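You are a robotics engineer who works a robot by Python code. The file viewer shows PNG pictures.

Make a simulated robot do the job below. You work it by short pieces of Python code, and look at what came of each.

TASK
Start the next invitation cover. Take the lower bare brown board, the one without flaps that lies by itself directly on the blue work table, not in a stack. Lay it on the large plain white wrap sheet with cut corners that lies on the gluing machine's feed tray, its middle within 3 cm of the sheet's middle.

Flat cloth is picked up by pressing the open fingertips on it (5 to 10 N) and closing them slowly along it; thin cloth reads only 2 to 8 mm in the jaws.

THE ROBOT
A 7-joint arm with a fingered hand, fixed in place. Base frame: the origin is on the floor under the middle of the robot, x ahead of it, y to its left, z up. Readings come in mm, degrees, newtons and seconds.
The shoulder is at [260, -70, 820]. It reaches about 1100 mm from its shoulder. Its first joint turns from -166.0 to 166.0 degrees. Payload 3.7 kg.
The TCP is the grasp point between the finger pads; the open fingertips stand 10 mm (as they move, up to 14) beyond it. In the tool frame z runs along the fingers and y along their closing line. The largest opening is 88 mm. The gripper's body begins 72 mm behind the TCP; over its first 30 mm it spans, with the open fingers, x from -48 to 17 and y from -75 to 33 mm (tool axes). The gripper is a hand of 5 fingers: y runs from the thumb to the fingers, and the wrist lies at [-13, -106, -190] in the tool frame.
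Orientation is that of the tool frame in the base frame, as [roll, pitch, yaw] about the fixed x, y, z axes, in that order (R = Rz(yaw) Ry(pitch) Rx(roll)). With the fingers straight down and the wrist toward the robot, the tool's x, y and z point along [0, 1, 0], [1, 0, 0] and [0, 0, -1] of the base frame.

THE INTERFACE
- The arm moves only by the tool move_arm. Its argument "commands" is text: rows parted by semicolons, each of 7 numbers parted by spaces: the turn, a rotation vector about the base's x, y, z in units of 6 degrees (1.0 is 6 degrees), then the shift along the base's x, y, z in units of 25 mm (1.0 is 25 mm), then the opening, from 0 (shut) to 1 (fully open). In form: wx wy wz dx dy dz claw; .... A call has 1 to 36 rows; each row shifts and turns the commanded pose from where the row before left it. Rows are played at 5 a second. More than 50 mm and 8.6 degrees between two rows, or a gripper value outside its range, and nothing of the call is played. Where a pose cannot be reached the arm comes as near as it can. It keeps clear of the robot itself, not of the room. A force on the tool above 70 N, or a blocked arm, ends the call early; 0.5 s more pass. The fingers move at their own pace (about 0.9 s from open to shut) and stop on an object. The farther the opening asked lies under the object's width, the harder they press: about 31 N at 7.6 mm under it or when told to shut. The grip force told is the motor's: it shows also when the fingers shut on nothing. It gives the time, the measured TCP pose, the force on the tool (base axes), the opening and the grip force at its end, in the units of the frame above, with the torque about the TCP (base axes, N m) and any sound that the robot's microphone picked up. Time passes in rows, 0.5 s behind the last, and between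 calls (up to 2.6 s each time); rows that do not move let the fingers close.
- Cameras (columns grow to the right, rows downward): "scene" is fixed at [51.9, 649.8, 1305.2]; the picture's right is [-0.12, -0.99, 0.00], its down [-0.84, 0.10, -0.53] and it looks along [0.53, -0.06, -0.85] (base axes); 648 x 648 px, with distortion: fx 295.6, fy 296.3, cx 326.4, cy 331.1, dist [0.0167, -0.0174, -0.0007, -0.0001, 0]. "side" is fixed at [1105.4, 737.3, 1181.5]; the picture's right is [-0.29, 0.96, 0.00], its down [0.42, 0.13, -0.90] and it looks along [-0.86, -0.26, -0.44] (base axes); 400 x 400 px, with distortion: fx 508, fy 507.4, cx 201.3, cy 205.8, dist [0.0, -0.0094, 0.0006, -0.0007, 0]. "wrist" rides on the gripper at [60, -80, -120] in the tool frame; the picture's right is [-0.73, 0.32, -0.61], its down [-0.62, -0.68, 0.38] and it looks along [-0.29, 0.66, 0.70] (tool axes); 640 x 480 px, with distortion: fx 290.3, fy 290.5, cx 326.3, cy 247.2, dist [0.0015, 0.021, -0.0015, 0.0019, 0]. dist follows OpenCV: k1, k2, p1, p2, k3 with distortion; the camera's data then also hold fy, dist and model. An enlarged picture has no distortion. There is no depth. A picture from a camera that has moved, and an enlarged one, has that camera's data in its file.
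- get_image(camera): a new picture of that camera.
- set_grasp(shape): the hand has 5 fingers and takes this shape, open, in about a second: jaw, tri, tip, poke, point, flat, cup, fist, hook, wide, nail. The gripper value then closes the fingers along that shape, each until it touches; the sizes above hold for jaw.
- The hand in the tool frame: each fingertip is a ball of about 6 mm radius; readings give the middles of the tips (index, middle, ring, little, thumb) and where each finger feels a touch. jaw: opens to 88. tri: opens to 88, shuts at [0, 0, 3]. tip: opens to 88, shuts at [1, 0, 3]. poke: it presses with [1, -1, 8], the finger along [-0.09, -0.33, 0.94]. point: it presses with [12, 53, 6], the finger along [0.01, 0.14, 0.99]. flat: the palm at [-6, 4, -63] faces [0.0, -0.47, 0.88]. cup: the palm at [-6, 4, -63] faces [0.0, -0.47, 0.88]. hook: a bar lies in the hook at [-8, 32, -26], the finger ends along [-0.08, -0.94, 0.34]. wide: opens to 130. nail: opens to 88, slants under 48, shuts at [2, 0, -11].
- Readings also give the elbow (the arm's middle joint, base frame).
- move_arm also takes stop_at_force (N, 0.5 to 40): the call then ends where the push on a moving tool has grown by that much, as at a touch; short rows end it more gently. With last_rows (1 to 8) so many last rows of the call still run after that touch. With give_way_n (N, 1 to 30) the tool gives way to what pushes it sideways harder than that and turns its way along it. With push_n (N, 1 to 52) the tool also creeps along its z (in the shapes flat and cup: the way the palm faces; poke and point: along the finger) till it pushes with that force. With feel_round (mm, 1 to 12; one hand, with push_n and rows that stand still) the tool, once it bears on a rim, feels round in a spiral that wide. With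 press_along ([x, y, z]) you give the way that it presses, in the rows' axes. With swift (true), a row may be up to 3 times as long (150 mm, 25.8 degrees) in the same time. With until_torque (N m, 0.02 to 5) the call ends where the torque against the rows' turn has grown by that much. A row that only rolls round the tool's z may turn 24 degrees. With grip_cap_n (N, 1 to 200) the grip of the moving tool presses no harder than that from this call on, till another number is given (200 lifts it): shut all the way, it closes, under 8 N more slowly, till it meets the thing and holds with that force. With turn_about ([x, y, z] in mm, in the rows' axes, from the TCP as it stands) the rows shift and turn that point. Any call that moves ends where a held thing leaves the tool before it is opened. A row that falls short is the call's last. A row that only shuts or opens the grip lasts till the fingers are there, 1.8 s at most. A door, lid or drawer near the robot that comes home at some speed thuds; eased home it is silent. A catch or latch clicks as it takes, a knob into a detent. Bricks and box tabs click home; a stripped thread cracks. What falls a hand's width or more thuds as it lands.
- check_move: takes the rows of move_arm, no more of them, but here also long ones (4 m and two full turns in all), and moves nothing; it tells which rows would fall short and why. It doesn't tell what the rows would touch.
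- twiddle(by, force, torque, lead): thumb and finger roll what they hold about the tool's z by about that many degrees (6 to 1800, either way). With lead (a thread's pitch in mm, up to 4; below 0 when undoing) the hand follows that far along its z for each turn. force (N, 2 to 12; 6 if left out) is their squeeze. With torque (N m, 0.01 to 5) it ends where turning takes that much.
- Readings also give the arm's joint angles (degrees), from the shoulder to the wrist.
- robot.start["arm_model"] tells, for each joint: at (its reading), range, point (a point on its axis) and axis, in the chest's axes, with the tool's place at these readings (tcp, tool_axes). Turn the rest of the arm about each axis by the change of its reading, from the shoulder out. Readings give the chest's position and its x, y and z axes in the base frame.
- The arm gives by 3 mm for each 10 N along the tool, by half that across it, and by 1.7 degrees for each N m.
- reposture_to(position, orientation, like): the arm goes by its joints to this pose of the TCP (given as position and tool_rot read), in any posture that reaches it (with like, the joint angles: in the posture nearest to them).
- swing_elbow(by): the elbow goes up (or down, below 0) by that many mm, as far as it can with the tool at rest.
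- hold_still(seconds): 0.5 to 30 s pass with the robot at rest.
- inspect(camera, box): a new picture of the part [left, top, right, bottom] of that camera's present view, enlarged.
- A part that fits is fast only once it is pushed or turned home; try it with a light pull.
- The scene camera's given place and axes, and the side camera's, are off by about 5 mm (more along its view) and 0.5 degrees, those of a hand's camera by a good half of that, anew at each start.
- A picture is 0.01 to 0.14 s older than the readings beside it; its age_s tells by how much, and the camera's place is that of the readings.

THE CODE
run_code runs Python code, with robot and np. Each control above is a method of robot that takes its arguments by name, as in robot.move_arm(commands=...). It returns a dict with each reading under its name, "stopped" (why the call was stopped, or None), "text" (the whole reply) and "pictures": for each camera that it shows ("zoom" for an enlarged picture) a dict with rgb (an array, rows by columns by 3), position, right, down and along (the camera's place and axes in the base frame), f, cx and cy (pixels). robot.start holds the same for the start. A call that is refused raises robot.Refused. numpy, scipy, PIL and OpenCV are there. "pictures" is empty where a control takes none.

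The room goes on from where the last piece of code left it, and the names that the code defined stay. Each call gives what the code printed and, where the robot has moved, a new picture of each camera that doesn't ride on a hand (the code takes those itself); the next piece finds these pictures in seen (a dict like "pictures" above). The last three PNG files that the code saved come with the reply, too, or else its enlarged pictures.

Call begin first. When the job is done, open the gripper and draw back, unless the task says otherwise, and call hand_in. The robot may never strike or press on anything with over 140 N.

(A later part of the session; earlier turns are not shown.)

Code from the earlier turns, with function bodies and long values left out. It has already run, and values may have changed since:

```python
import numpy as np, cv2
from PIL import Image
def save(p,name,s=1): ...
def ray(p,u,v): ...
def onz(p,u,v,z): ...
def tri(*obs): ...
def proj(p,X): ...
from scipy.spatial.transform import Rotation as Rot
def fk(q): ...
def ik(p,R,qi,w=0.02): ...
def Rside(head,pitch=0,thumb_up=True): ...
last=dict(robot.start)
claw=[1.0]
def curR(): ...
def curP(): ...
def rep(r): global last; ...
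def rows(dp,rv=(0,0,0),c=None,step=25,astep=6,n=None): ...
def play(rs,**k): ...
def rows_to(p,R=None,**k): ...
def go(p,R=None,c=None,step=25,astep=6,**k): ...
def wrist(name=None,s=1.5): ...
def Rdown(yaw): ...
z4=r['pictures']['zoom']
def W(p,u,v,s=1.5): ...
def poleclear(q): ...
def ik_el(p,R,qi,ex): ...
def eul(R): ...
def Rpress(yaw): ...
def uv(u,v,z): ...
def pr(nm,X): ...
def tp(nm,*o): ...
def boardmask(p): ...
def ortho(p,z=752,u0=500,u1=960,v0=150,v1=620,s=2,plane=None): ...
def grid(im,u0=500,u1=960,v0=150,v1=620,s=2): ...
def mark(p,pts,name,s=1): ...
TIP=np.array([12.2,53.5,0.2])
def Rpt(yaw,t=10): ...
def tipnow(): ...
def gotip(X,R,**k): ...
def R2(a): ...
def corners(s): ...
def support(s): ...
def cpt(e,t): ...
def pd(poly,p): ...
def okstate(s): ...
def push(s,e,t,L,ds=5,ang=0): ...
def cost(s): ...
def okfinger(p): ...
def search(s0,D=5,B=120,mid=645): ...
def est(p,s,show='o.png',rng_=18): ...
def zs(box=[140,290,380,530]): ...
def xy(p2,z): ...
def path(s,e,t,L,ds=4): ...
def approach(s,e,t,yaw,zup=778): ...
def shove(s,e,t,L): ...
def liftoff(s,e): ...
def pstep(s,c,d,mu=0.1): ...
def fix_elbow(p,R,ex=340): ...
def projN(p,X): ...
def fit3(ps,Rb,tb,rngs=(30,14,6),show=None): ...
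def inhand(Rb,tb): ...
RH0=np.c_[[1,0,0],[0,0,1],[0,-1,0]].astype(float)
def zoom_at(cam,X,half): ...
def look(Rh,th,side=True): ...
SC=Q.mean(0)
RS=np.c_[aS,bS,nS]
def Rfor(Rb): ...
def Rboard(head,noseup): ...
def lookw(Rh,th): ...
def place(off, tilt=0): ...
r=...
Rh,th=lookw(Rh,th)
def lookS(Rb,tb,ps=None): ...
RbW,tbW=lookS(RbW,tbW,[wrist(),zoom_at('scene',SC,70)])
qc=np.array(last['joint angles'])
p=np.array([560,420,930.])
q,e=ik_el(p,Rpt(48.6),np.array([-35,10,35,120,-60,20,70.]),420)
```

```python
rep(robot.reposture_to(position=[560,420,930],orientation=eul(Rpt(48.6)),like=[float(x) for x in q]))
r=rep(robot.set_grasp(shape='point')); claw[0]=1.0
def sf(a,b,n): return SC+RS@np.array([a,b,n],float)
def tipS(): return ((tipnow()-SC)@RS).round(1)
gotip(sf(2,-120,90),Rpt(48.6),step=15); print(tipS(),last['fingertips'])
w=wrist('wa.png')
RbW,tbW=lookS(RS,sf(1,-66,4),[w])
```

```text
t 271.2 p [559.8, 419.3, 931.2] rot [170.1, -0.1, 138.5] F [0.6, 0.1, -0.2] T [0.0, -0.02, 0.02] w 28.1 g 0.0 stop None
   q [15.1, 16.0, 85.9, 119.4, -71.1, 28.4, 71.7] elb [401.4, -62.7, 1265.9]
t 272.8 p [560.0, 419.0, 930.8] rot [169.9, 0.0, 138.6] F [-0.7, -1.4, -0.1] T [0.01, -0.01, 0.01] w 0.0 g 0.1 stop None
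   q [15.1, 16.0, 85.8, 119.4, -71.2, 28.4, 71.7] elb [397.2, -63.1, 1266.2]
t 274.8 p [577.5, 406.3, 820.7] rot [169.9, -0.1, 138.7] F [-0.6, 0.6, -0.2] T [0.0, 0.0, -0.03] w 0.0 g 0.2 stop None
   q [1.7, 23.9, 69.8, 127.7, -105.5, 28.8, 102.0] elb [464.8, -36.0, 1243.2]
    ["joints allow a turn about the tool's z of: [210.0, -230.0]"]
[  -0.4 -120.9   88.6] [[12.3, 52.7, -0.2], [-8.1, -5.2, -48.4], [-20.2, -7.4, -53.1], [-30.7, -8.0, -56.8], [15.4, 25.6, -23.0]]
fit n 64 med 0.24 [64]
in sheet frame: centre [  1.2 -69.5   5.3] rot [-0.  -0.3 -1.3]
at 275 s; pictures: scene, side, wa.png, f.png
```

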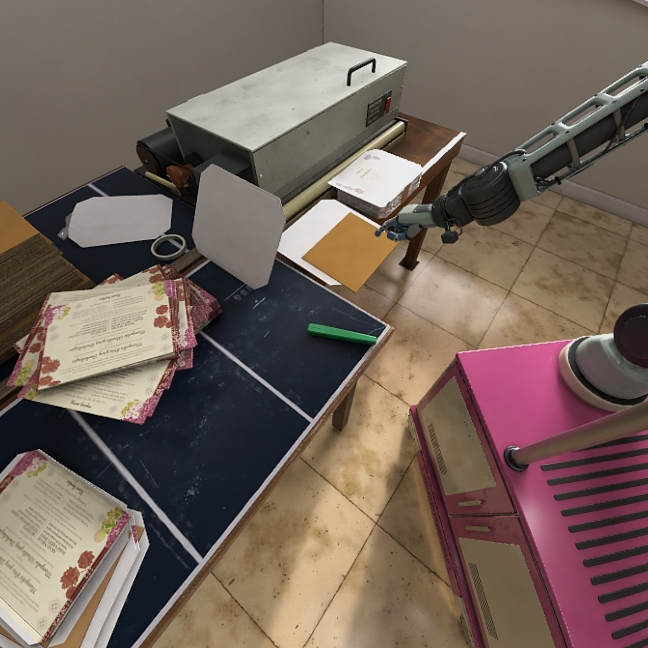

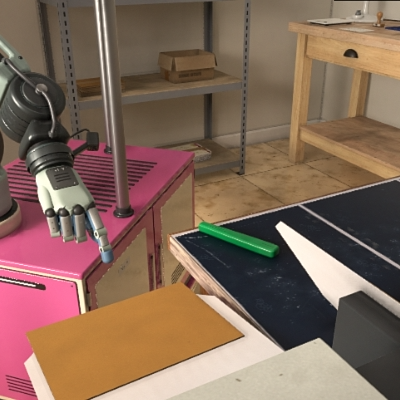

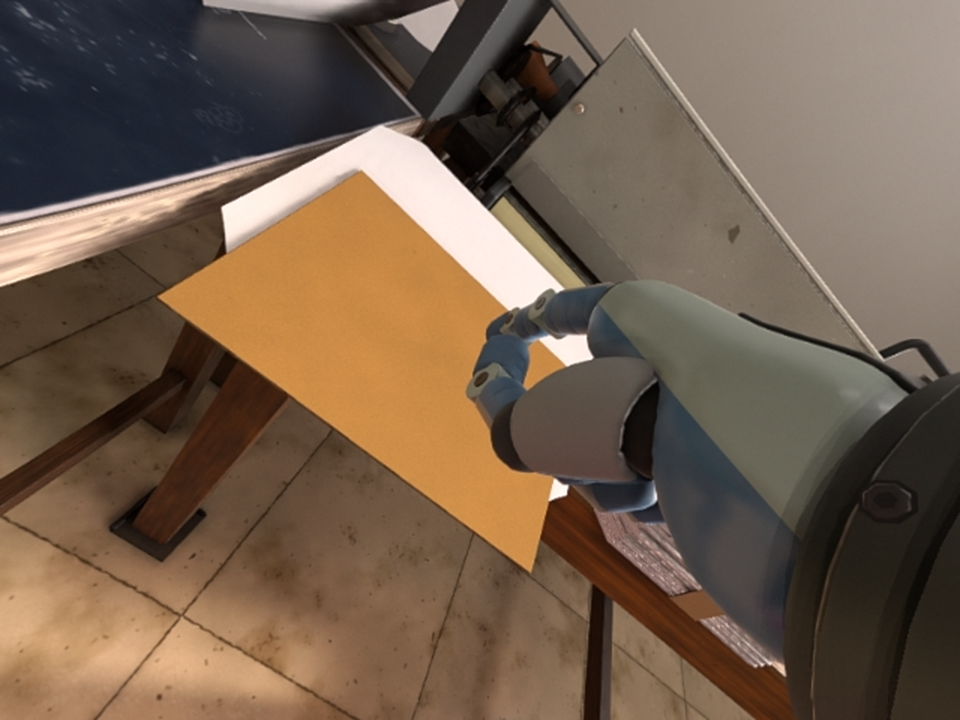

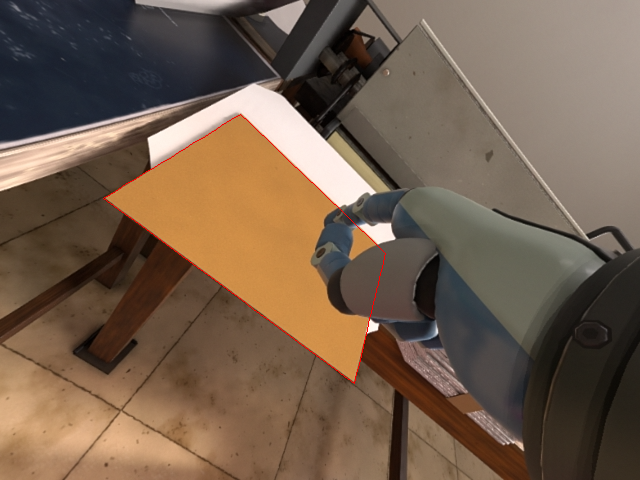

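```python
gotip(sf(2,-75,26),Rpt(48.6),step=10); print(tipS())
r=play(rows(-RS[:,2]*24,step=0.8),stop_at_force=1.5); print(tipS(),last['fingertips'][0]); nTop=((curP()+curR()@TIP-SC)@RS)[2]; print(nTop)
play(rows(RS[:,2]*18,step=5))
gotip(sf(3,-172,26),Rpt(48.6),step=12); print(tipS())
RbW,tbW=lookS(RbW,tbW)
```

```text
t 277.1 p [615.0, 441.0, 765.7] rot [170.4, 0.2, 138.8] F [0.3, 0.6, 0.3] T [0.02, -0.02, 0.03] w 0.0 g 0.0 stop None
   q [-6.4, 36.0, 63.0, 122.4, -114.1, 35.3, 103.3] elb [542.3, -2.7, 1186.6]
    ["joints allow a turn about the tool's z of: [210.0, -260.0]"]
[  5.1 -76.4  27.9]
t 282.7 p [617.1, 447.5, 748.1] rot [170.3, 0.3, 138.7] F [0.1, -1.2, 1.1] T [0.02, -0.03, 0.01] w 0.0 g 0.0 stop stopped in row 26: the force on the tool changed by as much as was asked; the commanded pose now lies on the row's line, as far along as the tool got
   q [-7.6, 38.9, 62.1, 122.3, -117.6, 37.3, 105.4] elb [563.2, 7.1, 1172.0]
    ['touch: [[12.8, 51.9, 4.8], -, -, -, -]', "joints allow a turn about the tool's z of: [210.0, -270.0]", "stopped in row 26: the force on the tool changed by as much as was asked; the commanded pose now lies on the row's line, as far along as the tool got"]
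[  2.6 -72.1   9.7] [12.3, 52.7, -0.2]
9.382593445155521
t 284.1 p [614.7, 442.6, 765.2] rot [170.4, 0.3, 138.7] F [0.8, 0.1, -0.9] T [-0.02, 0.0, -0.03] w 0.0 g 0.1 stop None
   q [-6.6, 36.1, 63.0, 122.3, -113.9, 35.4, 103.1] elb [544.9, -2.2, 1185.5]
    ["joints allow a turn about the tool's z of: [210.0, -260.0]"]
t 286.3 p [552.3, 371.6, 754.2] rot [169.8, -0.1, 138.5] F [0.3, -0.2, -0.5] T [0.0, -0.03, -0.01] w 0.0 g 0.1 stop None
   q [1.8, 31.9, 71.3, 137.0, -122.7, 39.3, 117.0] elb [521.0, -37.2, 1209.3]
    ["joints allow a turn about the tool's z of: [230.0, -230.0]"]
[   4.2 -170.6   27.2]
fit n 48 med 0.24 [48]
in sheet frame: centre [ -0.4 -67.9  -0.1] rot [ 1.  -0.8 -1.9]
at 286 s; pictures: scene, side, f.png
```

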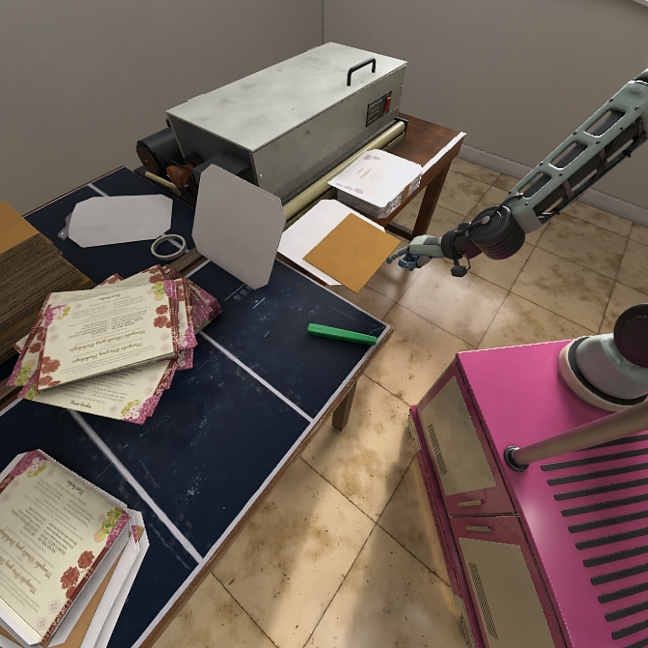

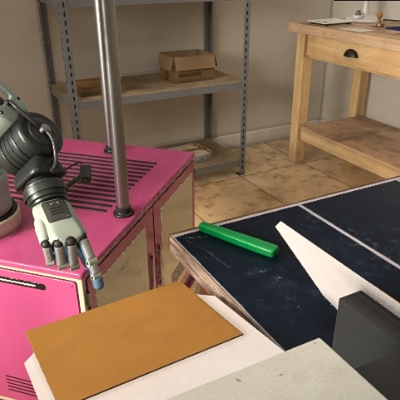

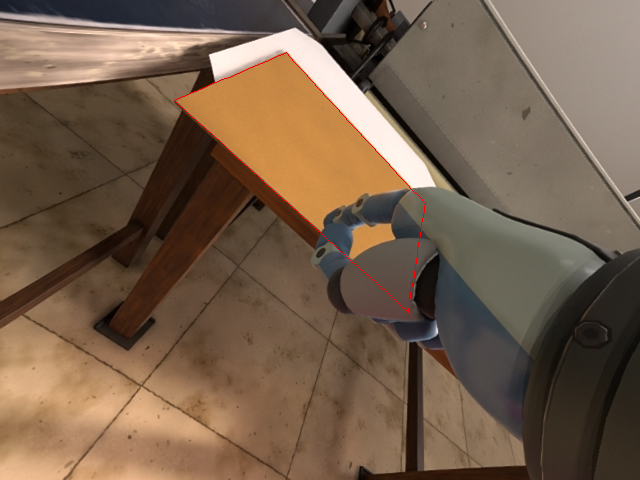

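```python
def tipfix(): return ((curP()+curR()@TIP-SC)@RS).round(1)
gotip(sf(6,-168,7),Rpt(48.6),step=4,stop_at_force=2); print(tipfix())
gotip(sf(6,-160,6.8),Rpt(48.6),step=2,stop_at_force=2); print(tipfix())
gotip(sf(6,-145,6.8),Rpt(48.6),step=2,stop_at_force=3); print(tipfix())
gotip(sf(6,-129,6.8),Rpt(48.6),step=2,stop_at_force=3); print(tipfix())
zz=robot.inspect(camera='scene',box=[270,185,395,310])['pictures']['zoom']; save(zz,'z.png')
RbW,tbW=lookS(RbW,sf(1,-40,4))
```

```text
t 287.7 p [556.0, 375.3, 734.1] rot [170.0, 0.0, 138.7] F [0.2, 0.5, -0.2] T [0.0, 0.01, -0.01] w 0.0 g 0.1 stop None
   q [-0.3, 35.7, 69.2, 136.9, -125.8, 42.4, 118.0] elb [543.4, -28.9, 1190.8]
    ["joints allow a turn about the tool's z of: [230.0, -230.0]"]
[   4.6 -166.8    6.1]
t 288.8 p [559.3, 378.6, 733.7] rot [170.0, -0.1, 138.6] F [0.0, -0.3, 1.0] T [0.01, -0.01, 0.01] w 0.0 g 0.2 stop None
   q [-0.5, 36.0, 68.8, 136.1, -125.6, 41.9, 117.2] elb [546.2, -30.1, 1188.3]
    ["joints allow a turn about the tool's z of: [230.0, -230.0]"]
[   5.  -162.2    5.3]
t 291.0 p [572.9, 390.1, 739.6] rot [170.0, -0.1, 138.6] F [0.1, 0.6, -0.1] T [0.0, -0.01, 0.0] w 0.0 g 0.1 stop None
   q [-1.5, 35.6, 67.2, 133.6, -124.5, 40.1, 115.6] elb [543.4, -22.9, 1190.7]
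    ["joints allow a turn about the tool's z of: [220.0, -240.0]"]
[   7.6 -144.     9.2]
t 293.0 p [579.3, 403.1, 738.7] rot [170.0, -0.1, 138.6] F [0.0, -0.8, 0.5] T [0.04, -0.02, 0.02] w 0.0 g 0.1 stop None
   q [-3.1, 36.7, 66.1, 131.4, -123.6, 40.0, 114.0] elb [547.6, -16.5, 1182.7]
    ['touch: [[11.9, 53.0, 4.9], -, -, -, -]', "joints allow a turn about the tool's z of: [220.0, -240.0]"]
[   3.8 -130.2    6.8]
fit n 30 med 0.08 [30]
in sheet frame: centre [-16.6  51.  -23.6] rot [-6.5  1.3  4.7]
at 293 s; pictures: scene, side, z.png, f.png
```

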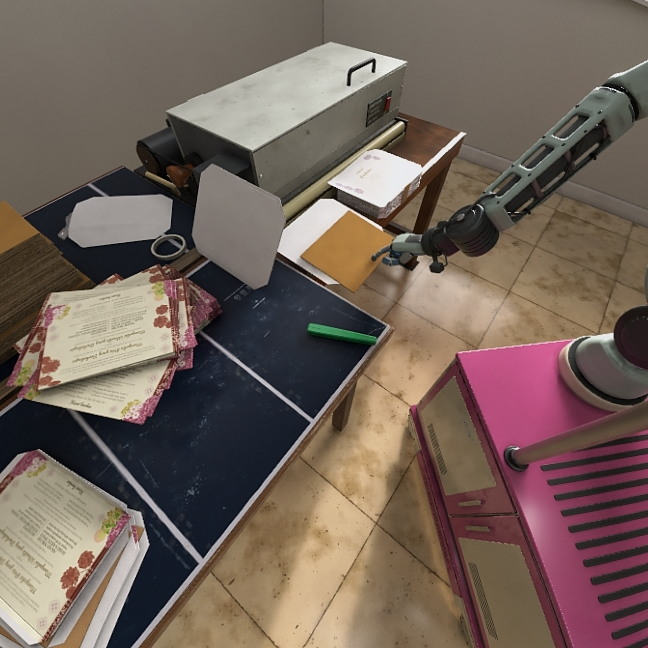

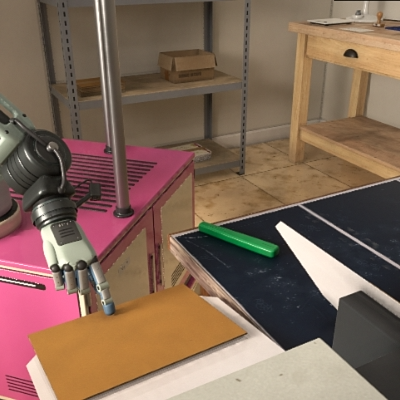

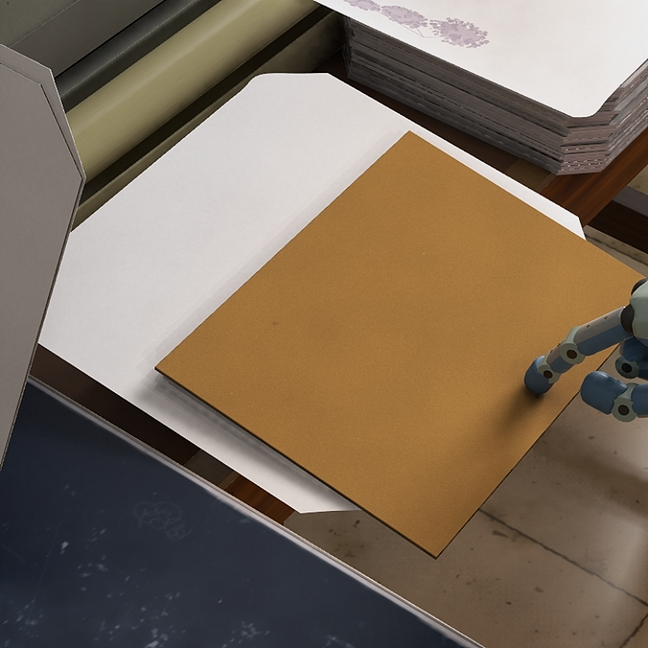

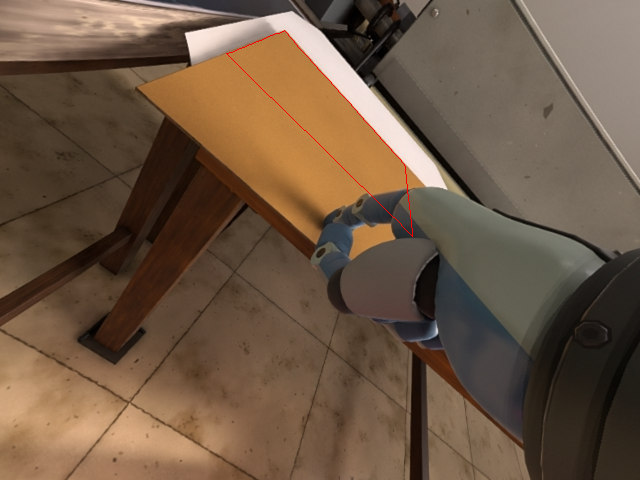

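```python
play(rows(RS[:,2]*6,step=0.8)+rows(RS[:,2]*60,step=10))
gotip(sf(30,-150,130),Rpt(48.6),step=12)
zz=robot.inspect(camera='scene',box=[270,185,395,310])['pictures']['zoom']
Image.fromarray(np.hstack([z4['rgb'],zz['rgb']])).save('cmp.png')
def orthoS(p,n=1.5,h=190,s=2):
    bs=np.arange(h,-h,-1/s); as_=np.arange(-h,h,1/s); B,A=np.meshgrid(bs,as_,indexing='ij')
    X=SC+A[...,None]*RS[:,0]+B[...,None]*RS[:,1]+n*RS[:,2]; q=projN(p,X).astype(np.float32)
    im=cv2.remap(p['rgb'],q[...,0].copy(),q[...,1].copy(),cv2.INTER_LINEAR)
    for g in range(-150,151,50):
        im[int((h-g)*s),::4]=(0,255,0); im[::4,int((g+h)*s)]=(0,255,0)
        cv2.putText(im,str(g),(2,int((h-g)*s)-2),0,0.4,(0,200,0)); cv2.putText(im,str(g),(int((g+h)*s)+2,12),0,0.4,(0,200,0))
    return im
Image.fromarray(np.hstack([orthoS(z4),orthoS(zz)])).save('o.png')
w=wrist('wa.png')
```

```text
t 296.4 p [575.8, 395.9, 803.1] rot [170.0, -0.1, 138.6] F [-0.4, -0.8, 0.7] T [0.0, -0.03, -0.03] w 0.0 g 0.0 stop None
   q [2.4, 26.1, 70.2, 129.9, -111.1, 30.8, 106.4] elb [477.4, -39.3, 1234.6]
    ["joints allow a turn about the tool's z of: [220.0, -230.0]"]
t 298.0 p [576.3, 362.5, 859.4] rot [170.0, -0.1, 138.6] F [-0.1, 1.3, 0.3] T [0.02, 0.0, -0.01] w 0.0 g 0.0 stop None
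   q [15.9, 10.9, 75.5, 130.2, -94.2, 15.0, 93.8] elb [365.5, -55.3, 1272.7]
    ["joints allow a turn about the tool's z of: [220.0, -230.0]"]
at 298 s; pictures: scene, side, cmp.png, o.png, wa.png
```

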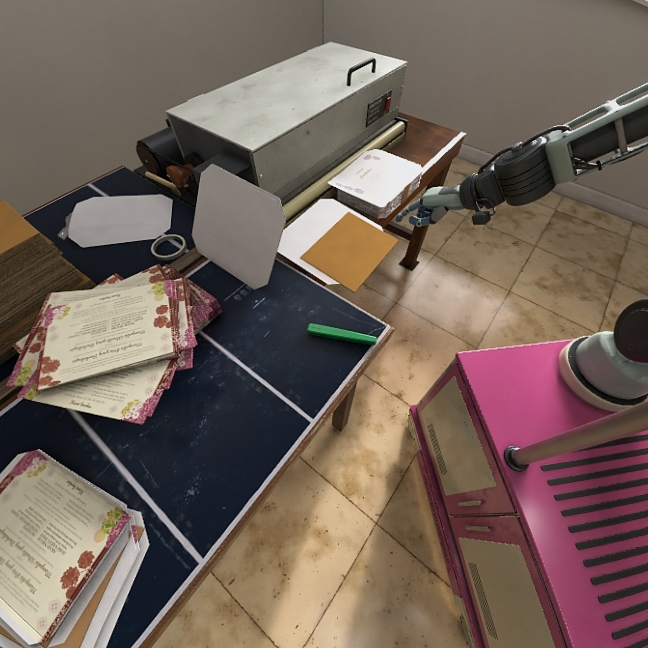

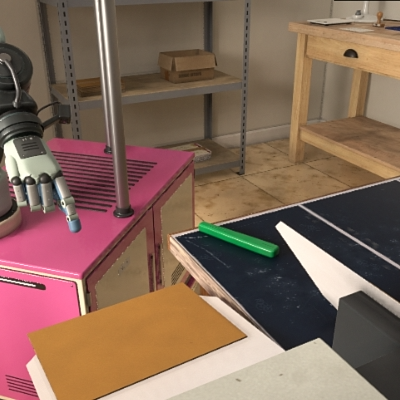

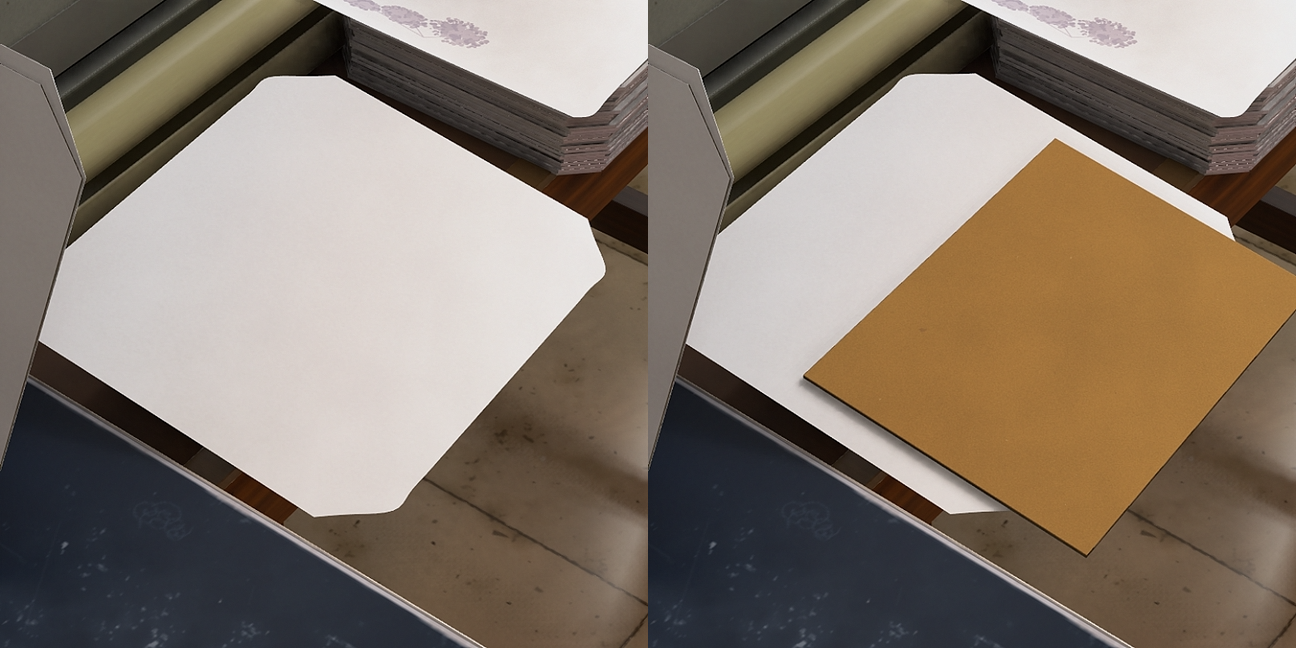

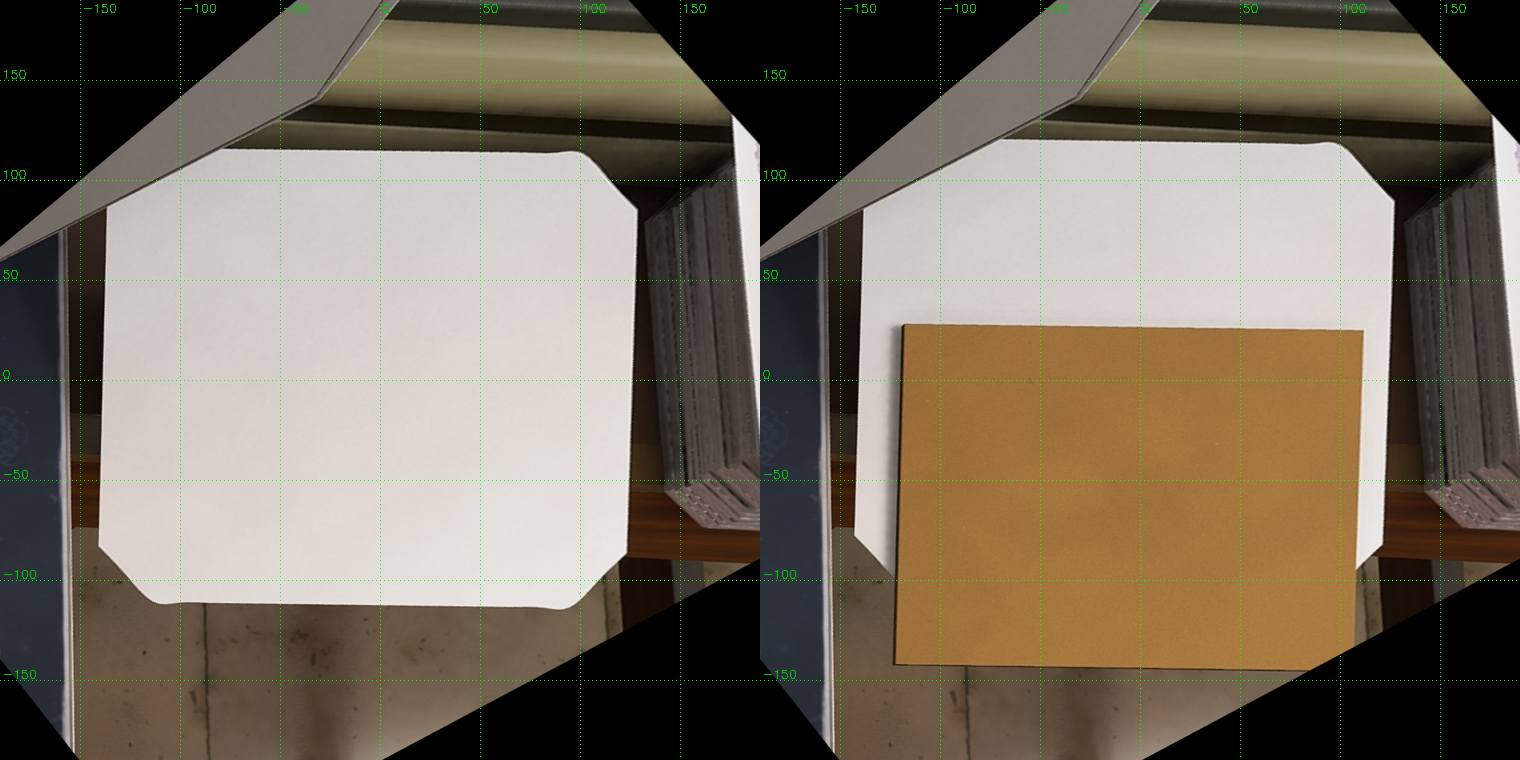

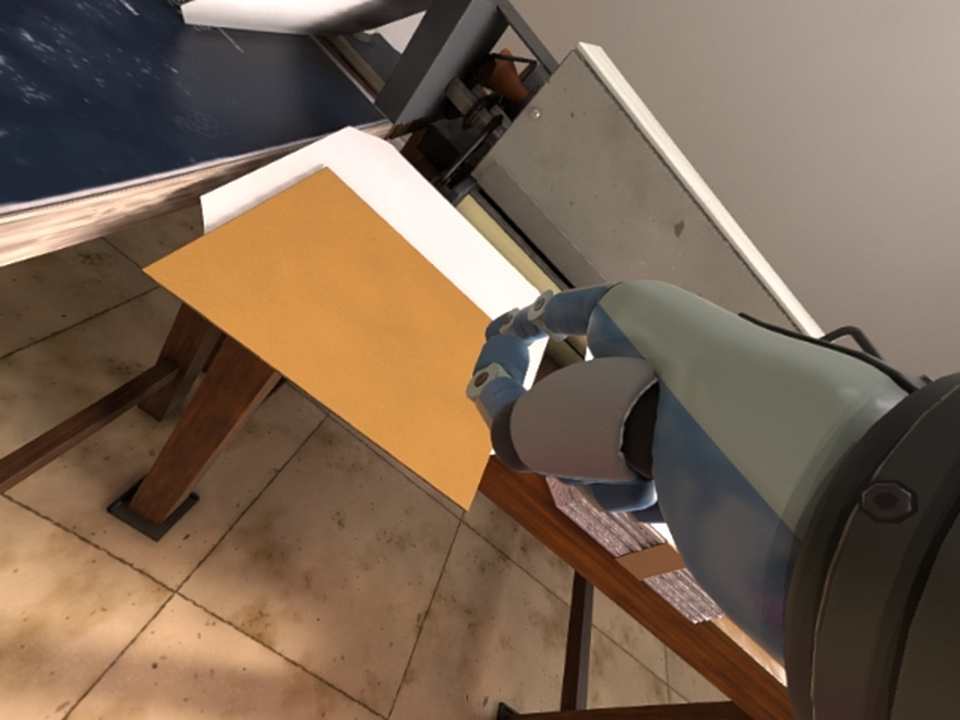

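```python
zS1=zz
go([560,410,930],Rpt(48.6),step=15)
r=rep(robot.set_grasp(shape='jaw')); claw[0]=1.0
def Rhand(pitch=0,roll=0,yaw=0):  # relative to the sheet, pitch>0 = nose down
    return RS@Rot.from_euler('z',yaw,degrees=True).as_matrix()@Rot.from_euler('x',-pitch,degrees=True).as_matrix()@Rot.from_euler('y',-roll,degrees=True).as_matrix()@RH0.T
print(eul(Rhand(0,0)),eul(Rhand(-7,7)))
qc=np.array(last['joint angles']); p=np.array([565,410,900.])
q,e=ik_el(p,Rhand(0,0,-1),np.array([-19.6,12.5,52.4,139.4,-135.9,46.2,-39.8]),440); print(q.round(0),e)
for t in np.linspace(0,1,6):
    pp,R,pts=fk(qc+(q-qc)*t); print(pp.round(0),pts[5].round(0),pts[3].round(0))
qq=q
for pt,pos in [(0,sf(0,-131,3)),(10,sf(0,-65,42)),(25,sf(0,-65,30)),(45,sf(0,-50,28)),(55,sf(0,-50,28))]:
    qq,e=ik_el(pos,Rhand(pt),qq,540); print(pt,qq.round(0),round(e,1))
```

```text
t 299.7 p [560.5, 409.0, 929.1] rot [170.0, -0.1, 138.6] F [0.4, 0.5, -0.2] T [-0.02, -0.01, 0.02] w 0.0 g 0.0 stop None
   q [18.8, 12.4, 86.4, 120.8, -66.9, 24.2, 68.6] elb [370.4, -62.5, 1276.8]
    ["joints allow a turn about the tool's z of: [200.0, -220.0]"]
t 300.6 p [560.6, 408.9, 928.8] rot [170.0, -0.2, 138.8] F [-0.1, -1.2, -0.1] T [0.02, -0.01, -0.02] w 77.9 g 0.0 stop None
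   q [18.8, 12.4, 86.4, 120.9, -67.0, 24.1, 68.6] elb [370.4, -62.5, 1276.8]
[-83.7406370814848, 0.427317667072059, -41.315237207567534] [-76.65672113944485, -6.385347381089032, -42.92697209402675]
[   6.   21.   81.  136. -124.   41.  -55.] 4.4338412901054974e-13
[558. 408. 929.] [ 477.  296. 1098.] [ 370.  -64. 1275.]
[571. 384. 905.] [ 468.  293. 1074.] [ 384.  -64. 1271.]
[585. 372. 895.] [ 458.  288. 1051.] [ 399.  -62. 1267.]
[592. 375. 894.] [ 447.  283. 1028.] [ 413.  -58. 1263.]
[587. 389. 898.] [ 435.  277. 1006.] [ 426.  -54. 1257.]
[565. 410. 900.] [422. 270. 985.] [ 440.  -48. 1252.]
0 [ -22.   39.   48.  133. -148.   53.  -39.] 0.0
10 [ -17.   38.   55.  120. -121.   37.  -67.] 0.0
25 [-18.  38.  56. 113. -86.  34. -99.] 0.0
45 [ -24.   40.   50.   98.  -46.   48. -136.] 0.0
55 [ -27.   42.   46.   90.  -35.   59. -145.] 0.0
at 301 s; pictures: scene, side
```

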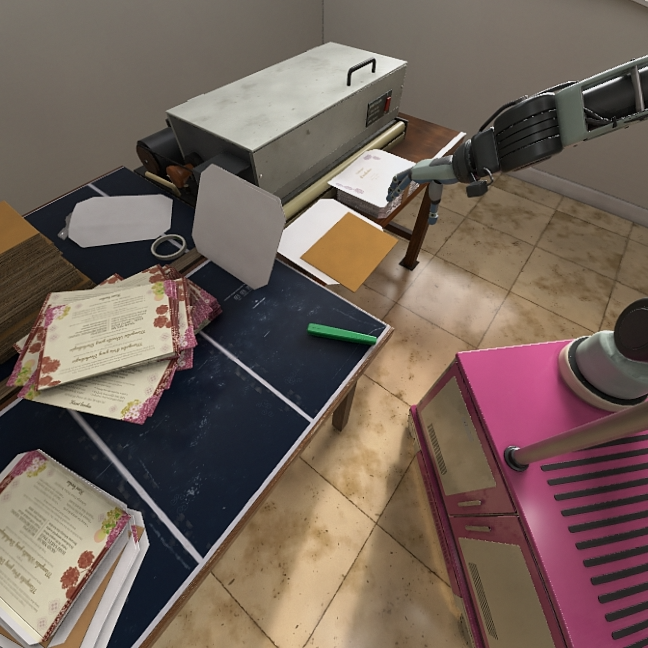

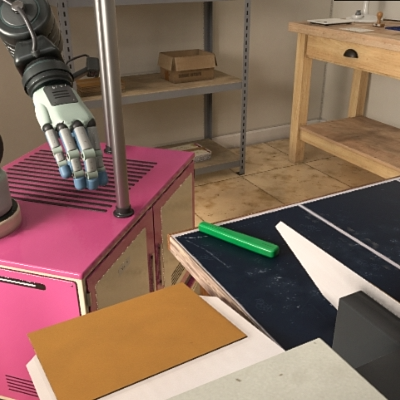

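```python
rep(robot.reposture_to(position=[565,410,900],orientation=eul(Rhand(0,0,-1)),like=[float(x) for x in q]))
go(sf(0,-110,120),Rhand(10),c=0.3,step=12,astep=4)
go(sf(0,-100,110),Rhand(45),c=0.3,step=12,astep=3); print(last['fingertips'])
za=zoom_at('scene',curP(),45); zb=zoom_at('side',curP(),70)
Image.fromarray(np.hstack([za['rgb'],cv2.resize(zb['rgb'],(648,648))])).save('cmp.png')
w=wrist('wa.png')
```

```text
t 304.0 p [564.3, 409.6, 900.5] rot [-83.8, 0.3, -42.1] F [-0.4, -0.4, 0.3] T [-0.01, -0.04, 0.01] w 86.4 g 0.1 stop None
   q [5.9, 19.9, 80.1, 135.9, -124.5, 39.1, -53.5] elb [427.3, -45.1, 1256.2]
t 305.8 p [608.0, 458.4, 861.6] rot [-93.7, 0.6, -41.4] F [0.5, 0.4, -1.0] T [0.0, 0.03, 0.01] w 25.8 g 0.0 stop None
   q [-6.5, 27.2, 66.8, 125.2, -109.7, 34.1, -72.7] elb [480.0, -4.1, 1225.6]
    ["joints allow a turn about the tool's z of: [110.0, -260.0]"]
t 308.5 p [614.8, 467.5, 852.3] rot [-128.6, 0.3, -41.3] F [0.3, -0.3, -0.8] T [0.02, 0.03, 0.01] w 26.1 g 0.0 stop None
   q [-8.3, 39.5, 73.9, 103.6, -52.5, 59.5, -128.9] elb [557.1, 15.3, 1170.6]
    ["joints allow a turn about the tool's z of: [360.0, -170.0]"]
[[4.8, 19.1, 2.9], [-9.6, 18.7, 2.4], [-22.6, 18.9, 0.1], [-36.7, 21.5, -10.3], [0.2, -18.6, 2.9]]
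at 309 s; pictures: scene, side, cmp.png, wa.png
```

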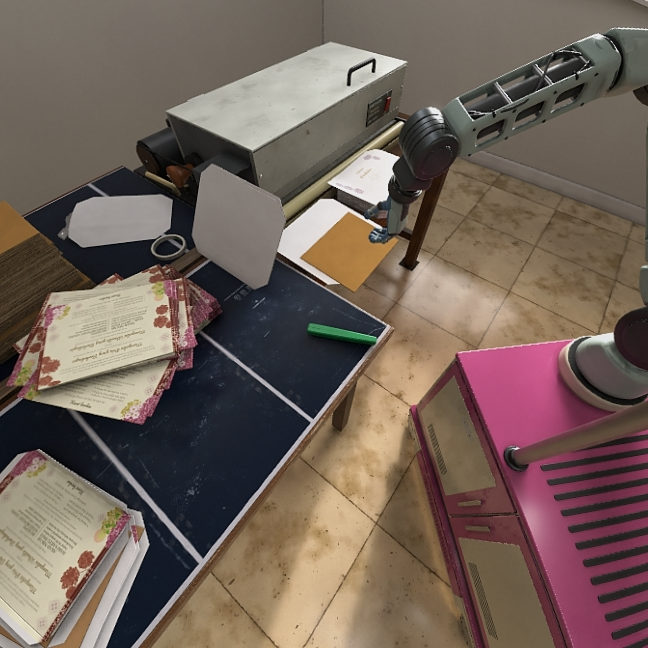

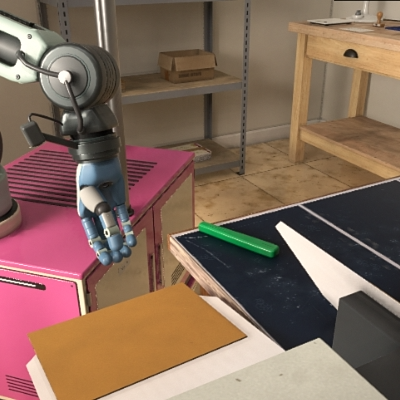

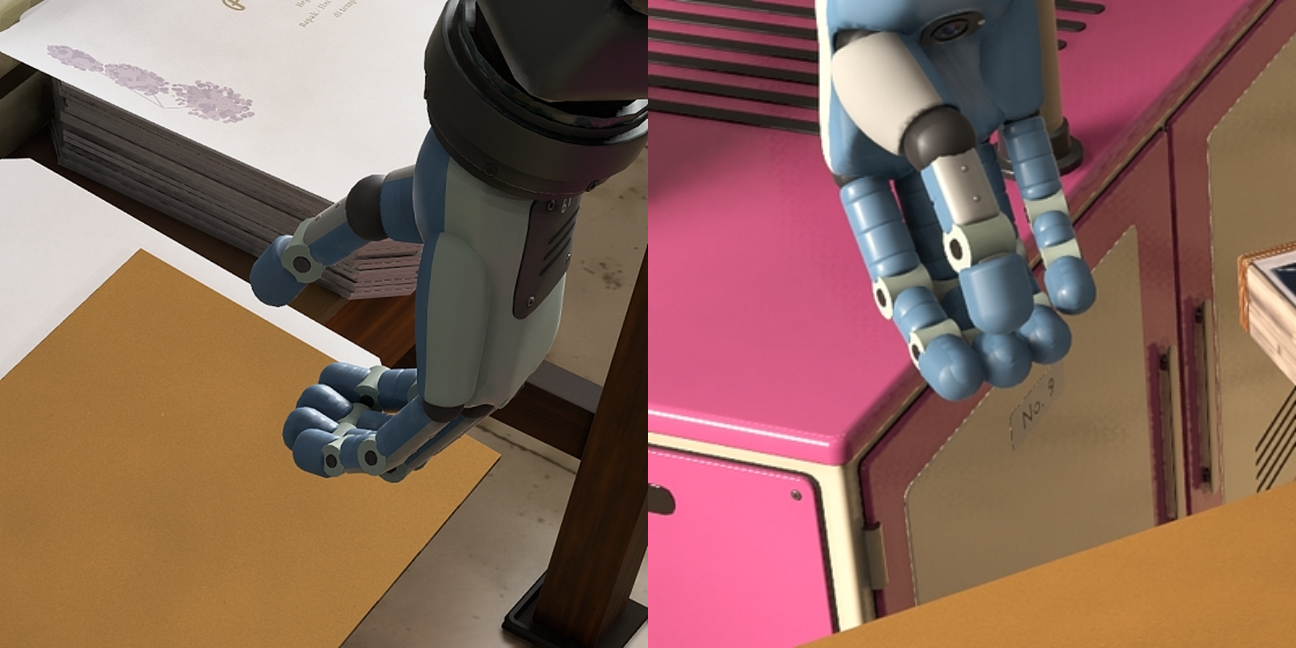

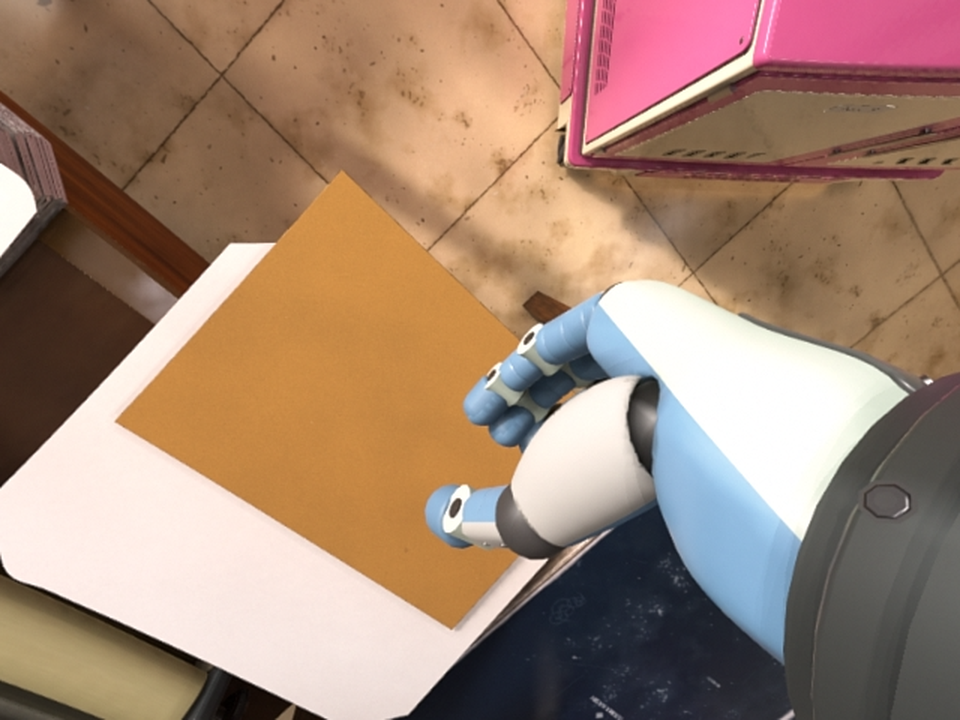

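```python
wc=dict(w); Rn=curR(); 
for k_ in ('right','down','along'): wc[k_]=Rn.T@w[k_]
wc['position']=Rn.T@(w['position']-curP())
def onx(u,v,x):
    o,d=ray(*W(wc,u,v)); return (o+d*(x-o[0])/d[0]).round(1)
for nm,(tp_,dip,pip) in {'1.0':((505,355),(511,334),(541,316)),'.45':((484,396),(497,364),(534,330)),'.3':((479,408),(493,375),(529,338)),'.18':(None,(487,385),(524,347)),'0':(None,(487,397),(521,356))}.items():
    print(nm,None if tp_ is None else onx(*tp_,5),onx(*dip,11),onx(*pip,11.5))
RbW,tbW=lookS(RS,sf(0,-62,4),[w])
Image.fromarray(orthoS(w)).save('o.png')
```

```text
1.0 [ 5.  51.1  5.6] [11.  52.3 -4.6] [ 11.5  48.6 -24.5]
.45 [ 5.  27.3  7.8] [11.  33.7 -4.4] [ 11.5  40.7 -23.6]
.3 [ 5.  20.5  7.3] [11.  27.  -5.4] [ 11.5  36.9 -22.3]
.18 None [11.  22.2 -4.2] [ 11.5  32.4 -21.4]
0 None [11.  13.8 -8.7] [ 11.5  27.1 -21.9]
fit n 58 med 0.23 [58]
in sheet frame: centre [  0.2 -61.5   5.4] rot [ 0.2 -1.1 -1.3]
at 309 s; pictures: f.png, o.png
```

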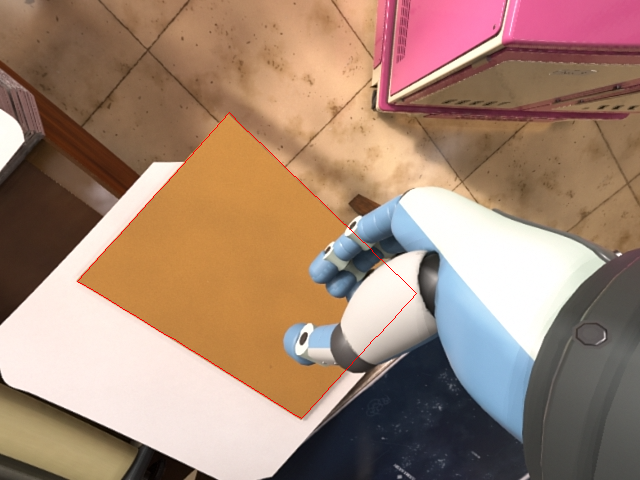

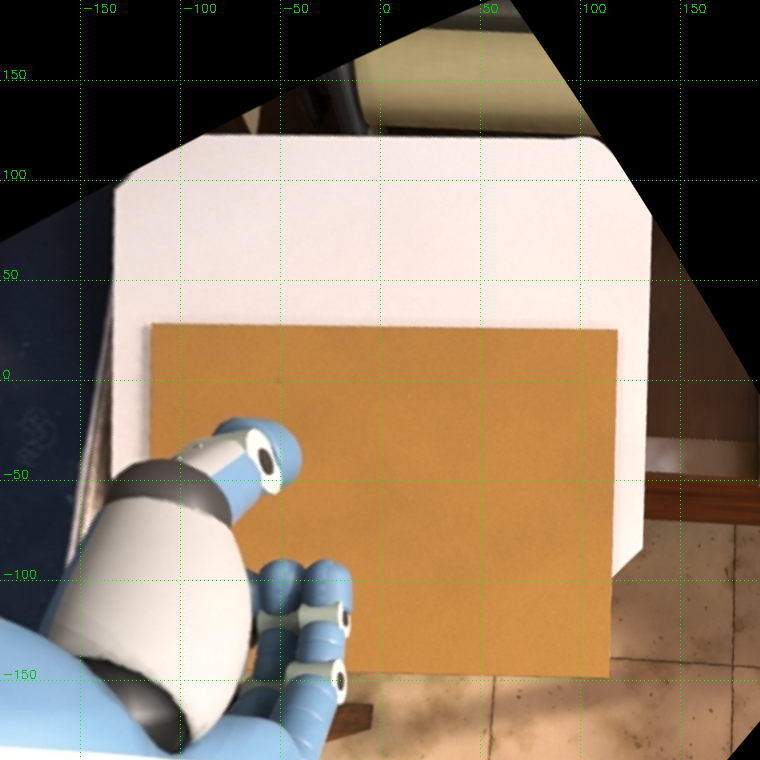

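```python
go(sf(0,-185,100),Rhand(0,0,-1),c=0.3,step=10,astep=3)
go(sf(1,-185,3),Rhand(0,0,-1),c=0.3,step=10)
def tcpS(): return ((curP()-SC)@RS).round(1)
print(tcpS())
RbW,tbW=lookS(RbW,tbW)
go(sf(1,-150,3),Rhand(0,0,-1),step=5,stop_at_force=2); print(tcpS())
go(sf(1,-131,3),Rhand(0,0,-1),step=3,stop_at_force=2); print(tcpS())
RbW,tbW=lookS(RbW,tbW)
save(robot.inspect(camera='scene',box=[280,185,420,325])['pictures']['zoom'],'z.png')
```

```text
t 312.0 p [558.7, 404.2, 835.5] rot [-84.0, 0.7, -42.5] F [-0.8, -0.9, -0.4] T [0.01, -0.02, -0.05] w 26.1 g 0.1 stop None
   q [-6.5, 26.0, 67.8, 140.0, -134.5, 47.8, -44.2] elb [474.5, -3.6, 1233.1]
    ["joints allow a turn about the tool's z of: [90.0, -270.0]"]
t 314.3 p [567.6, 410.4, 738.5] rot [-84.1, 0.7, -42.4] F [0.7, 0.4, 0.2] T [0.03, 0.02, 0.0] w 26.1 g 0.1 stop None
   q [-15.8, 42.4, 57.2, 140.7, -146.1, 62.5, -41.2] elb [570.9, 50.3, 1150.0]
    ["joints allow a turn about the tool's z of: [70.0, -250.0]"]
[   2.4 -185.9    3.5]
fit n 74 med 0.25 [74]
in sheet frame: centre [ -0.  -62.8   5.3] rot [ 0.6 -0.6 -1. ]
t 316.5 p [590.9, 440.6, 741.5] rot [-83.5, 0.6, -42.4] F [0.4, 0.0, 0.4] T [0.0, 0.02, 0.03] w 26.1 g 0.1 stop None
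   q [-16.9, 43.4, 55.9, 135.5, -146.1, 59.7, -43.6] elb [571.7, 60.8, 1140.4]
    ["joints allow a turn about the tool's z of: [80.0, -270.0]"]
[-1.000e-01 -1.477e+02  2.300e+00]
t 318.1 p [602.1, 452.0, 745.0] rot [-83.6, 0.6, -41.9] F [0.5, -0.3, 0.2] T [0.0, 0.0, 0.02] w 26.1 g 0.1 stop None
   q [-16.4, 44.0, 56.0, 133.1, -145.9, 57.5, -45.6] elb [575.7, 58.1, 1136.6]
    ["joints allow a turn about the tool's z of: [80.0, -270.0]"]
[   0.8 -131.5    4.1]
fit n 75 med 0.2 [75]
in sheet frame: centre [  1.3 -62.7   5.3] rot [ 0.6 -0.5 -1.1]
at 318 s; pictures: scene, side, f.png, z.png
```

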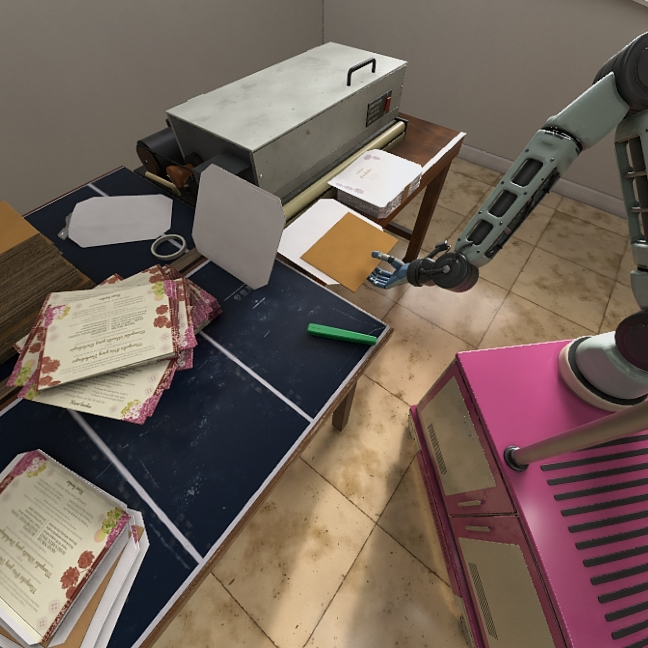

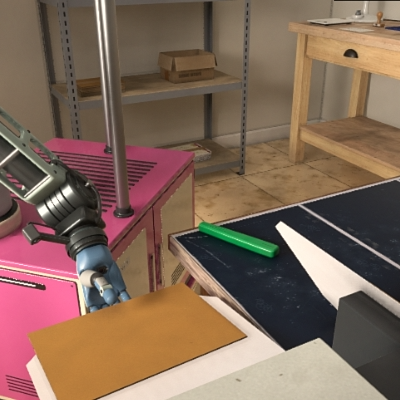

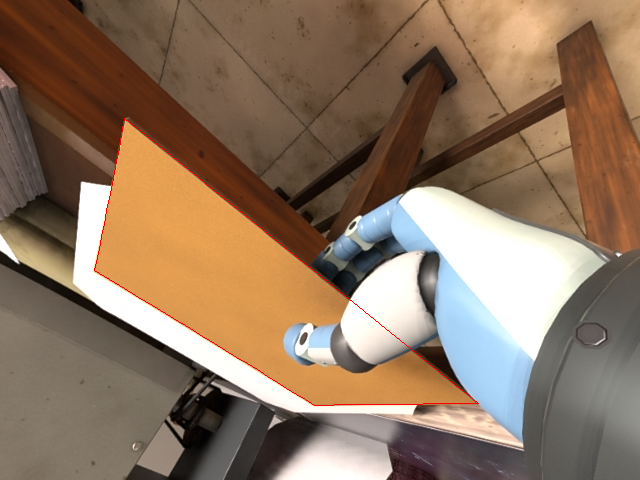

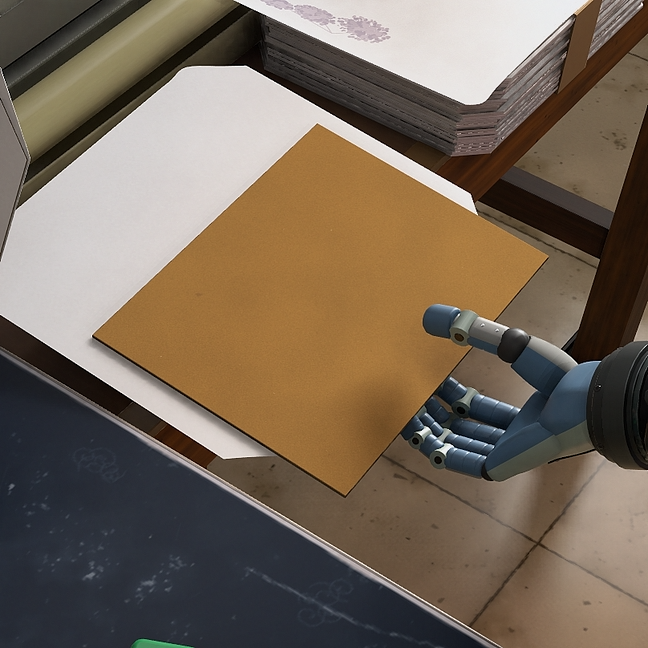

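```python
play(rows([0,0,0],c=0.18,n=2)+rows([0,0,0],c=0.12,n=2)+rows([0,0,0],c=0.06,n=2)+rows([0,0,0],c=0.0,n=4),grip_cap_n=16); print(last['fingertips'])
Rh=curR().T@RbW; th=curR().T@(tbW-curP())
Rh,th=lookw(Rh,th)
play(rows(RS[:,2]*15,step=2.5)+rows(RS[:,2]*30,step=4)+rows([0,0,0],n=2))
Rh,th=lookw(Rot.from_rotvec([-5,0,4],degrees=True).as_matrix()@Rh,th+[0,6,0])
zz=robot.inspect(camera='scene',box=[270,185,395,310])['pictures']['zoom']; Image.fromarray(orthoS(zz)).save('o.png')
```

```text
t 320.6 p [602.2, 451.9, 745.1] rot [-83.5, 0.5, -42.0] F [0.0, -0.6, 0.1] T [-0.05, -0.02, -0.01] w 5.7 g 16.2 stop None
   q [-16.4, 43.9, 56.0, 133.1, -145.9, 57.5, -45.6] elb [577.8, 57.8, 1141.1]
    ['mean force: [0.01, -0.2, 0.06]', 'touch: [[6.2, 3.1, 1.5], [-8.9, 2.7, 2.3], [-23.5, 2.7, 0.7], [-35.7, 3.2, -10.6], [0.0, 0.5, 0.0]]', "joints allow a turn about the tool's z of: [80.0, -270.0]"]
[[5.9, 5.8, 1.4], [-9.2, 7.4, 2.1], [-24.0, 7.0, -0.7], [-36.5, 6.4, -9.6], [0.9, -2.8, -0.7]]
fit n 76 med 0.2 [76]
centre in tool [-0.7 -1.9 66.7] tilt(rotvec vs nominal) [0.7 0.  0.1]
corners [(721, 8, 745), (733, -221, 743), (901, -212, 764), (890, 16, 766)]
in sheet frame: centre [  1.1 -64.7   6.4] rot [ 0.9  0.1 -0.7] corners [[-114.5, -148.3, 5.2], [114.5, -151.2, 4.8], [116.6, 18.8, 7.5], [-112.3, 21.7, 7.9]] tcp [   0.9 -131.5    4.2]
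t 324.1 p [598.5, 447.2, 787.5] rot [-83.6, 0.6, -42.0] F [0.1, -0.3, -0.4] T [-0.04, 0.03, -0.01] w 3.0 g 16.0 stop None
   q [-13.8, 37.3, 59.0, 133.6, -141.3, 52.4, -46.4] elb [543.5, 39.1, 1181.3]
    ['mean force: [-0.02, 0.21, -0.25]', 'touch: [[3.9, 2.9, 2.9], [-7.9, 1.9, 2.8], [-22.4, 1.6, 1.2], -, [0.8, -0.2, 1.4]]', "joints allow a turn about the tool's z of: [90.0, -280.0]"]
fit n 76 med 0.25 [76]
centre in tool [-2.5  5.  65.2] tilt(rotvec vs nominal) [-6.4 -0.1  1.2]
corners [(713, 9, 793), (726, -220, 786), (896, -211, 786), (883, 18, 793)]
in sheet frame: centre [ -0.8 -67.5  42.1] rot [-6.3  1.3 -0.6] corners [[-116.1, -150.6, 53.9], [112.8, -153.4, 48.9], [114.5, 15.5, 30.3], [-114.4, 18.3, 35.4]] tcp [   1.  -132.8   47. ]
at 324 s; pictures: scene, side, f.png, o.png
```

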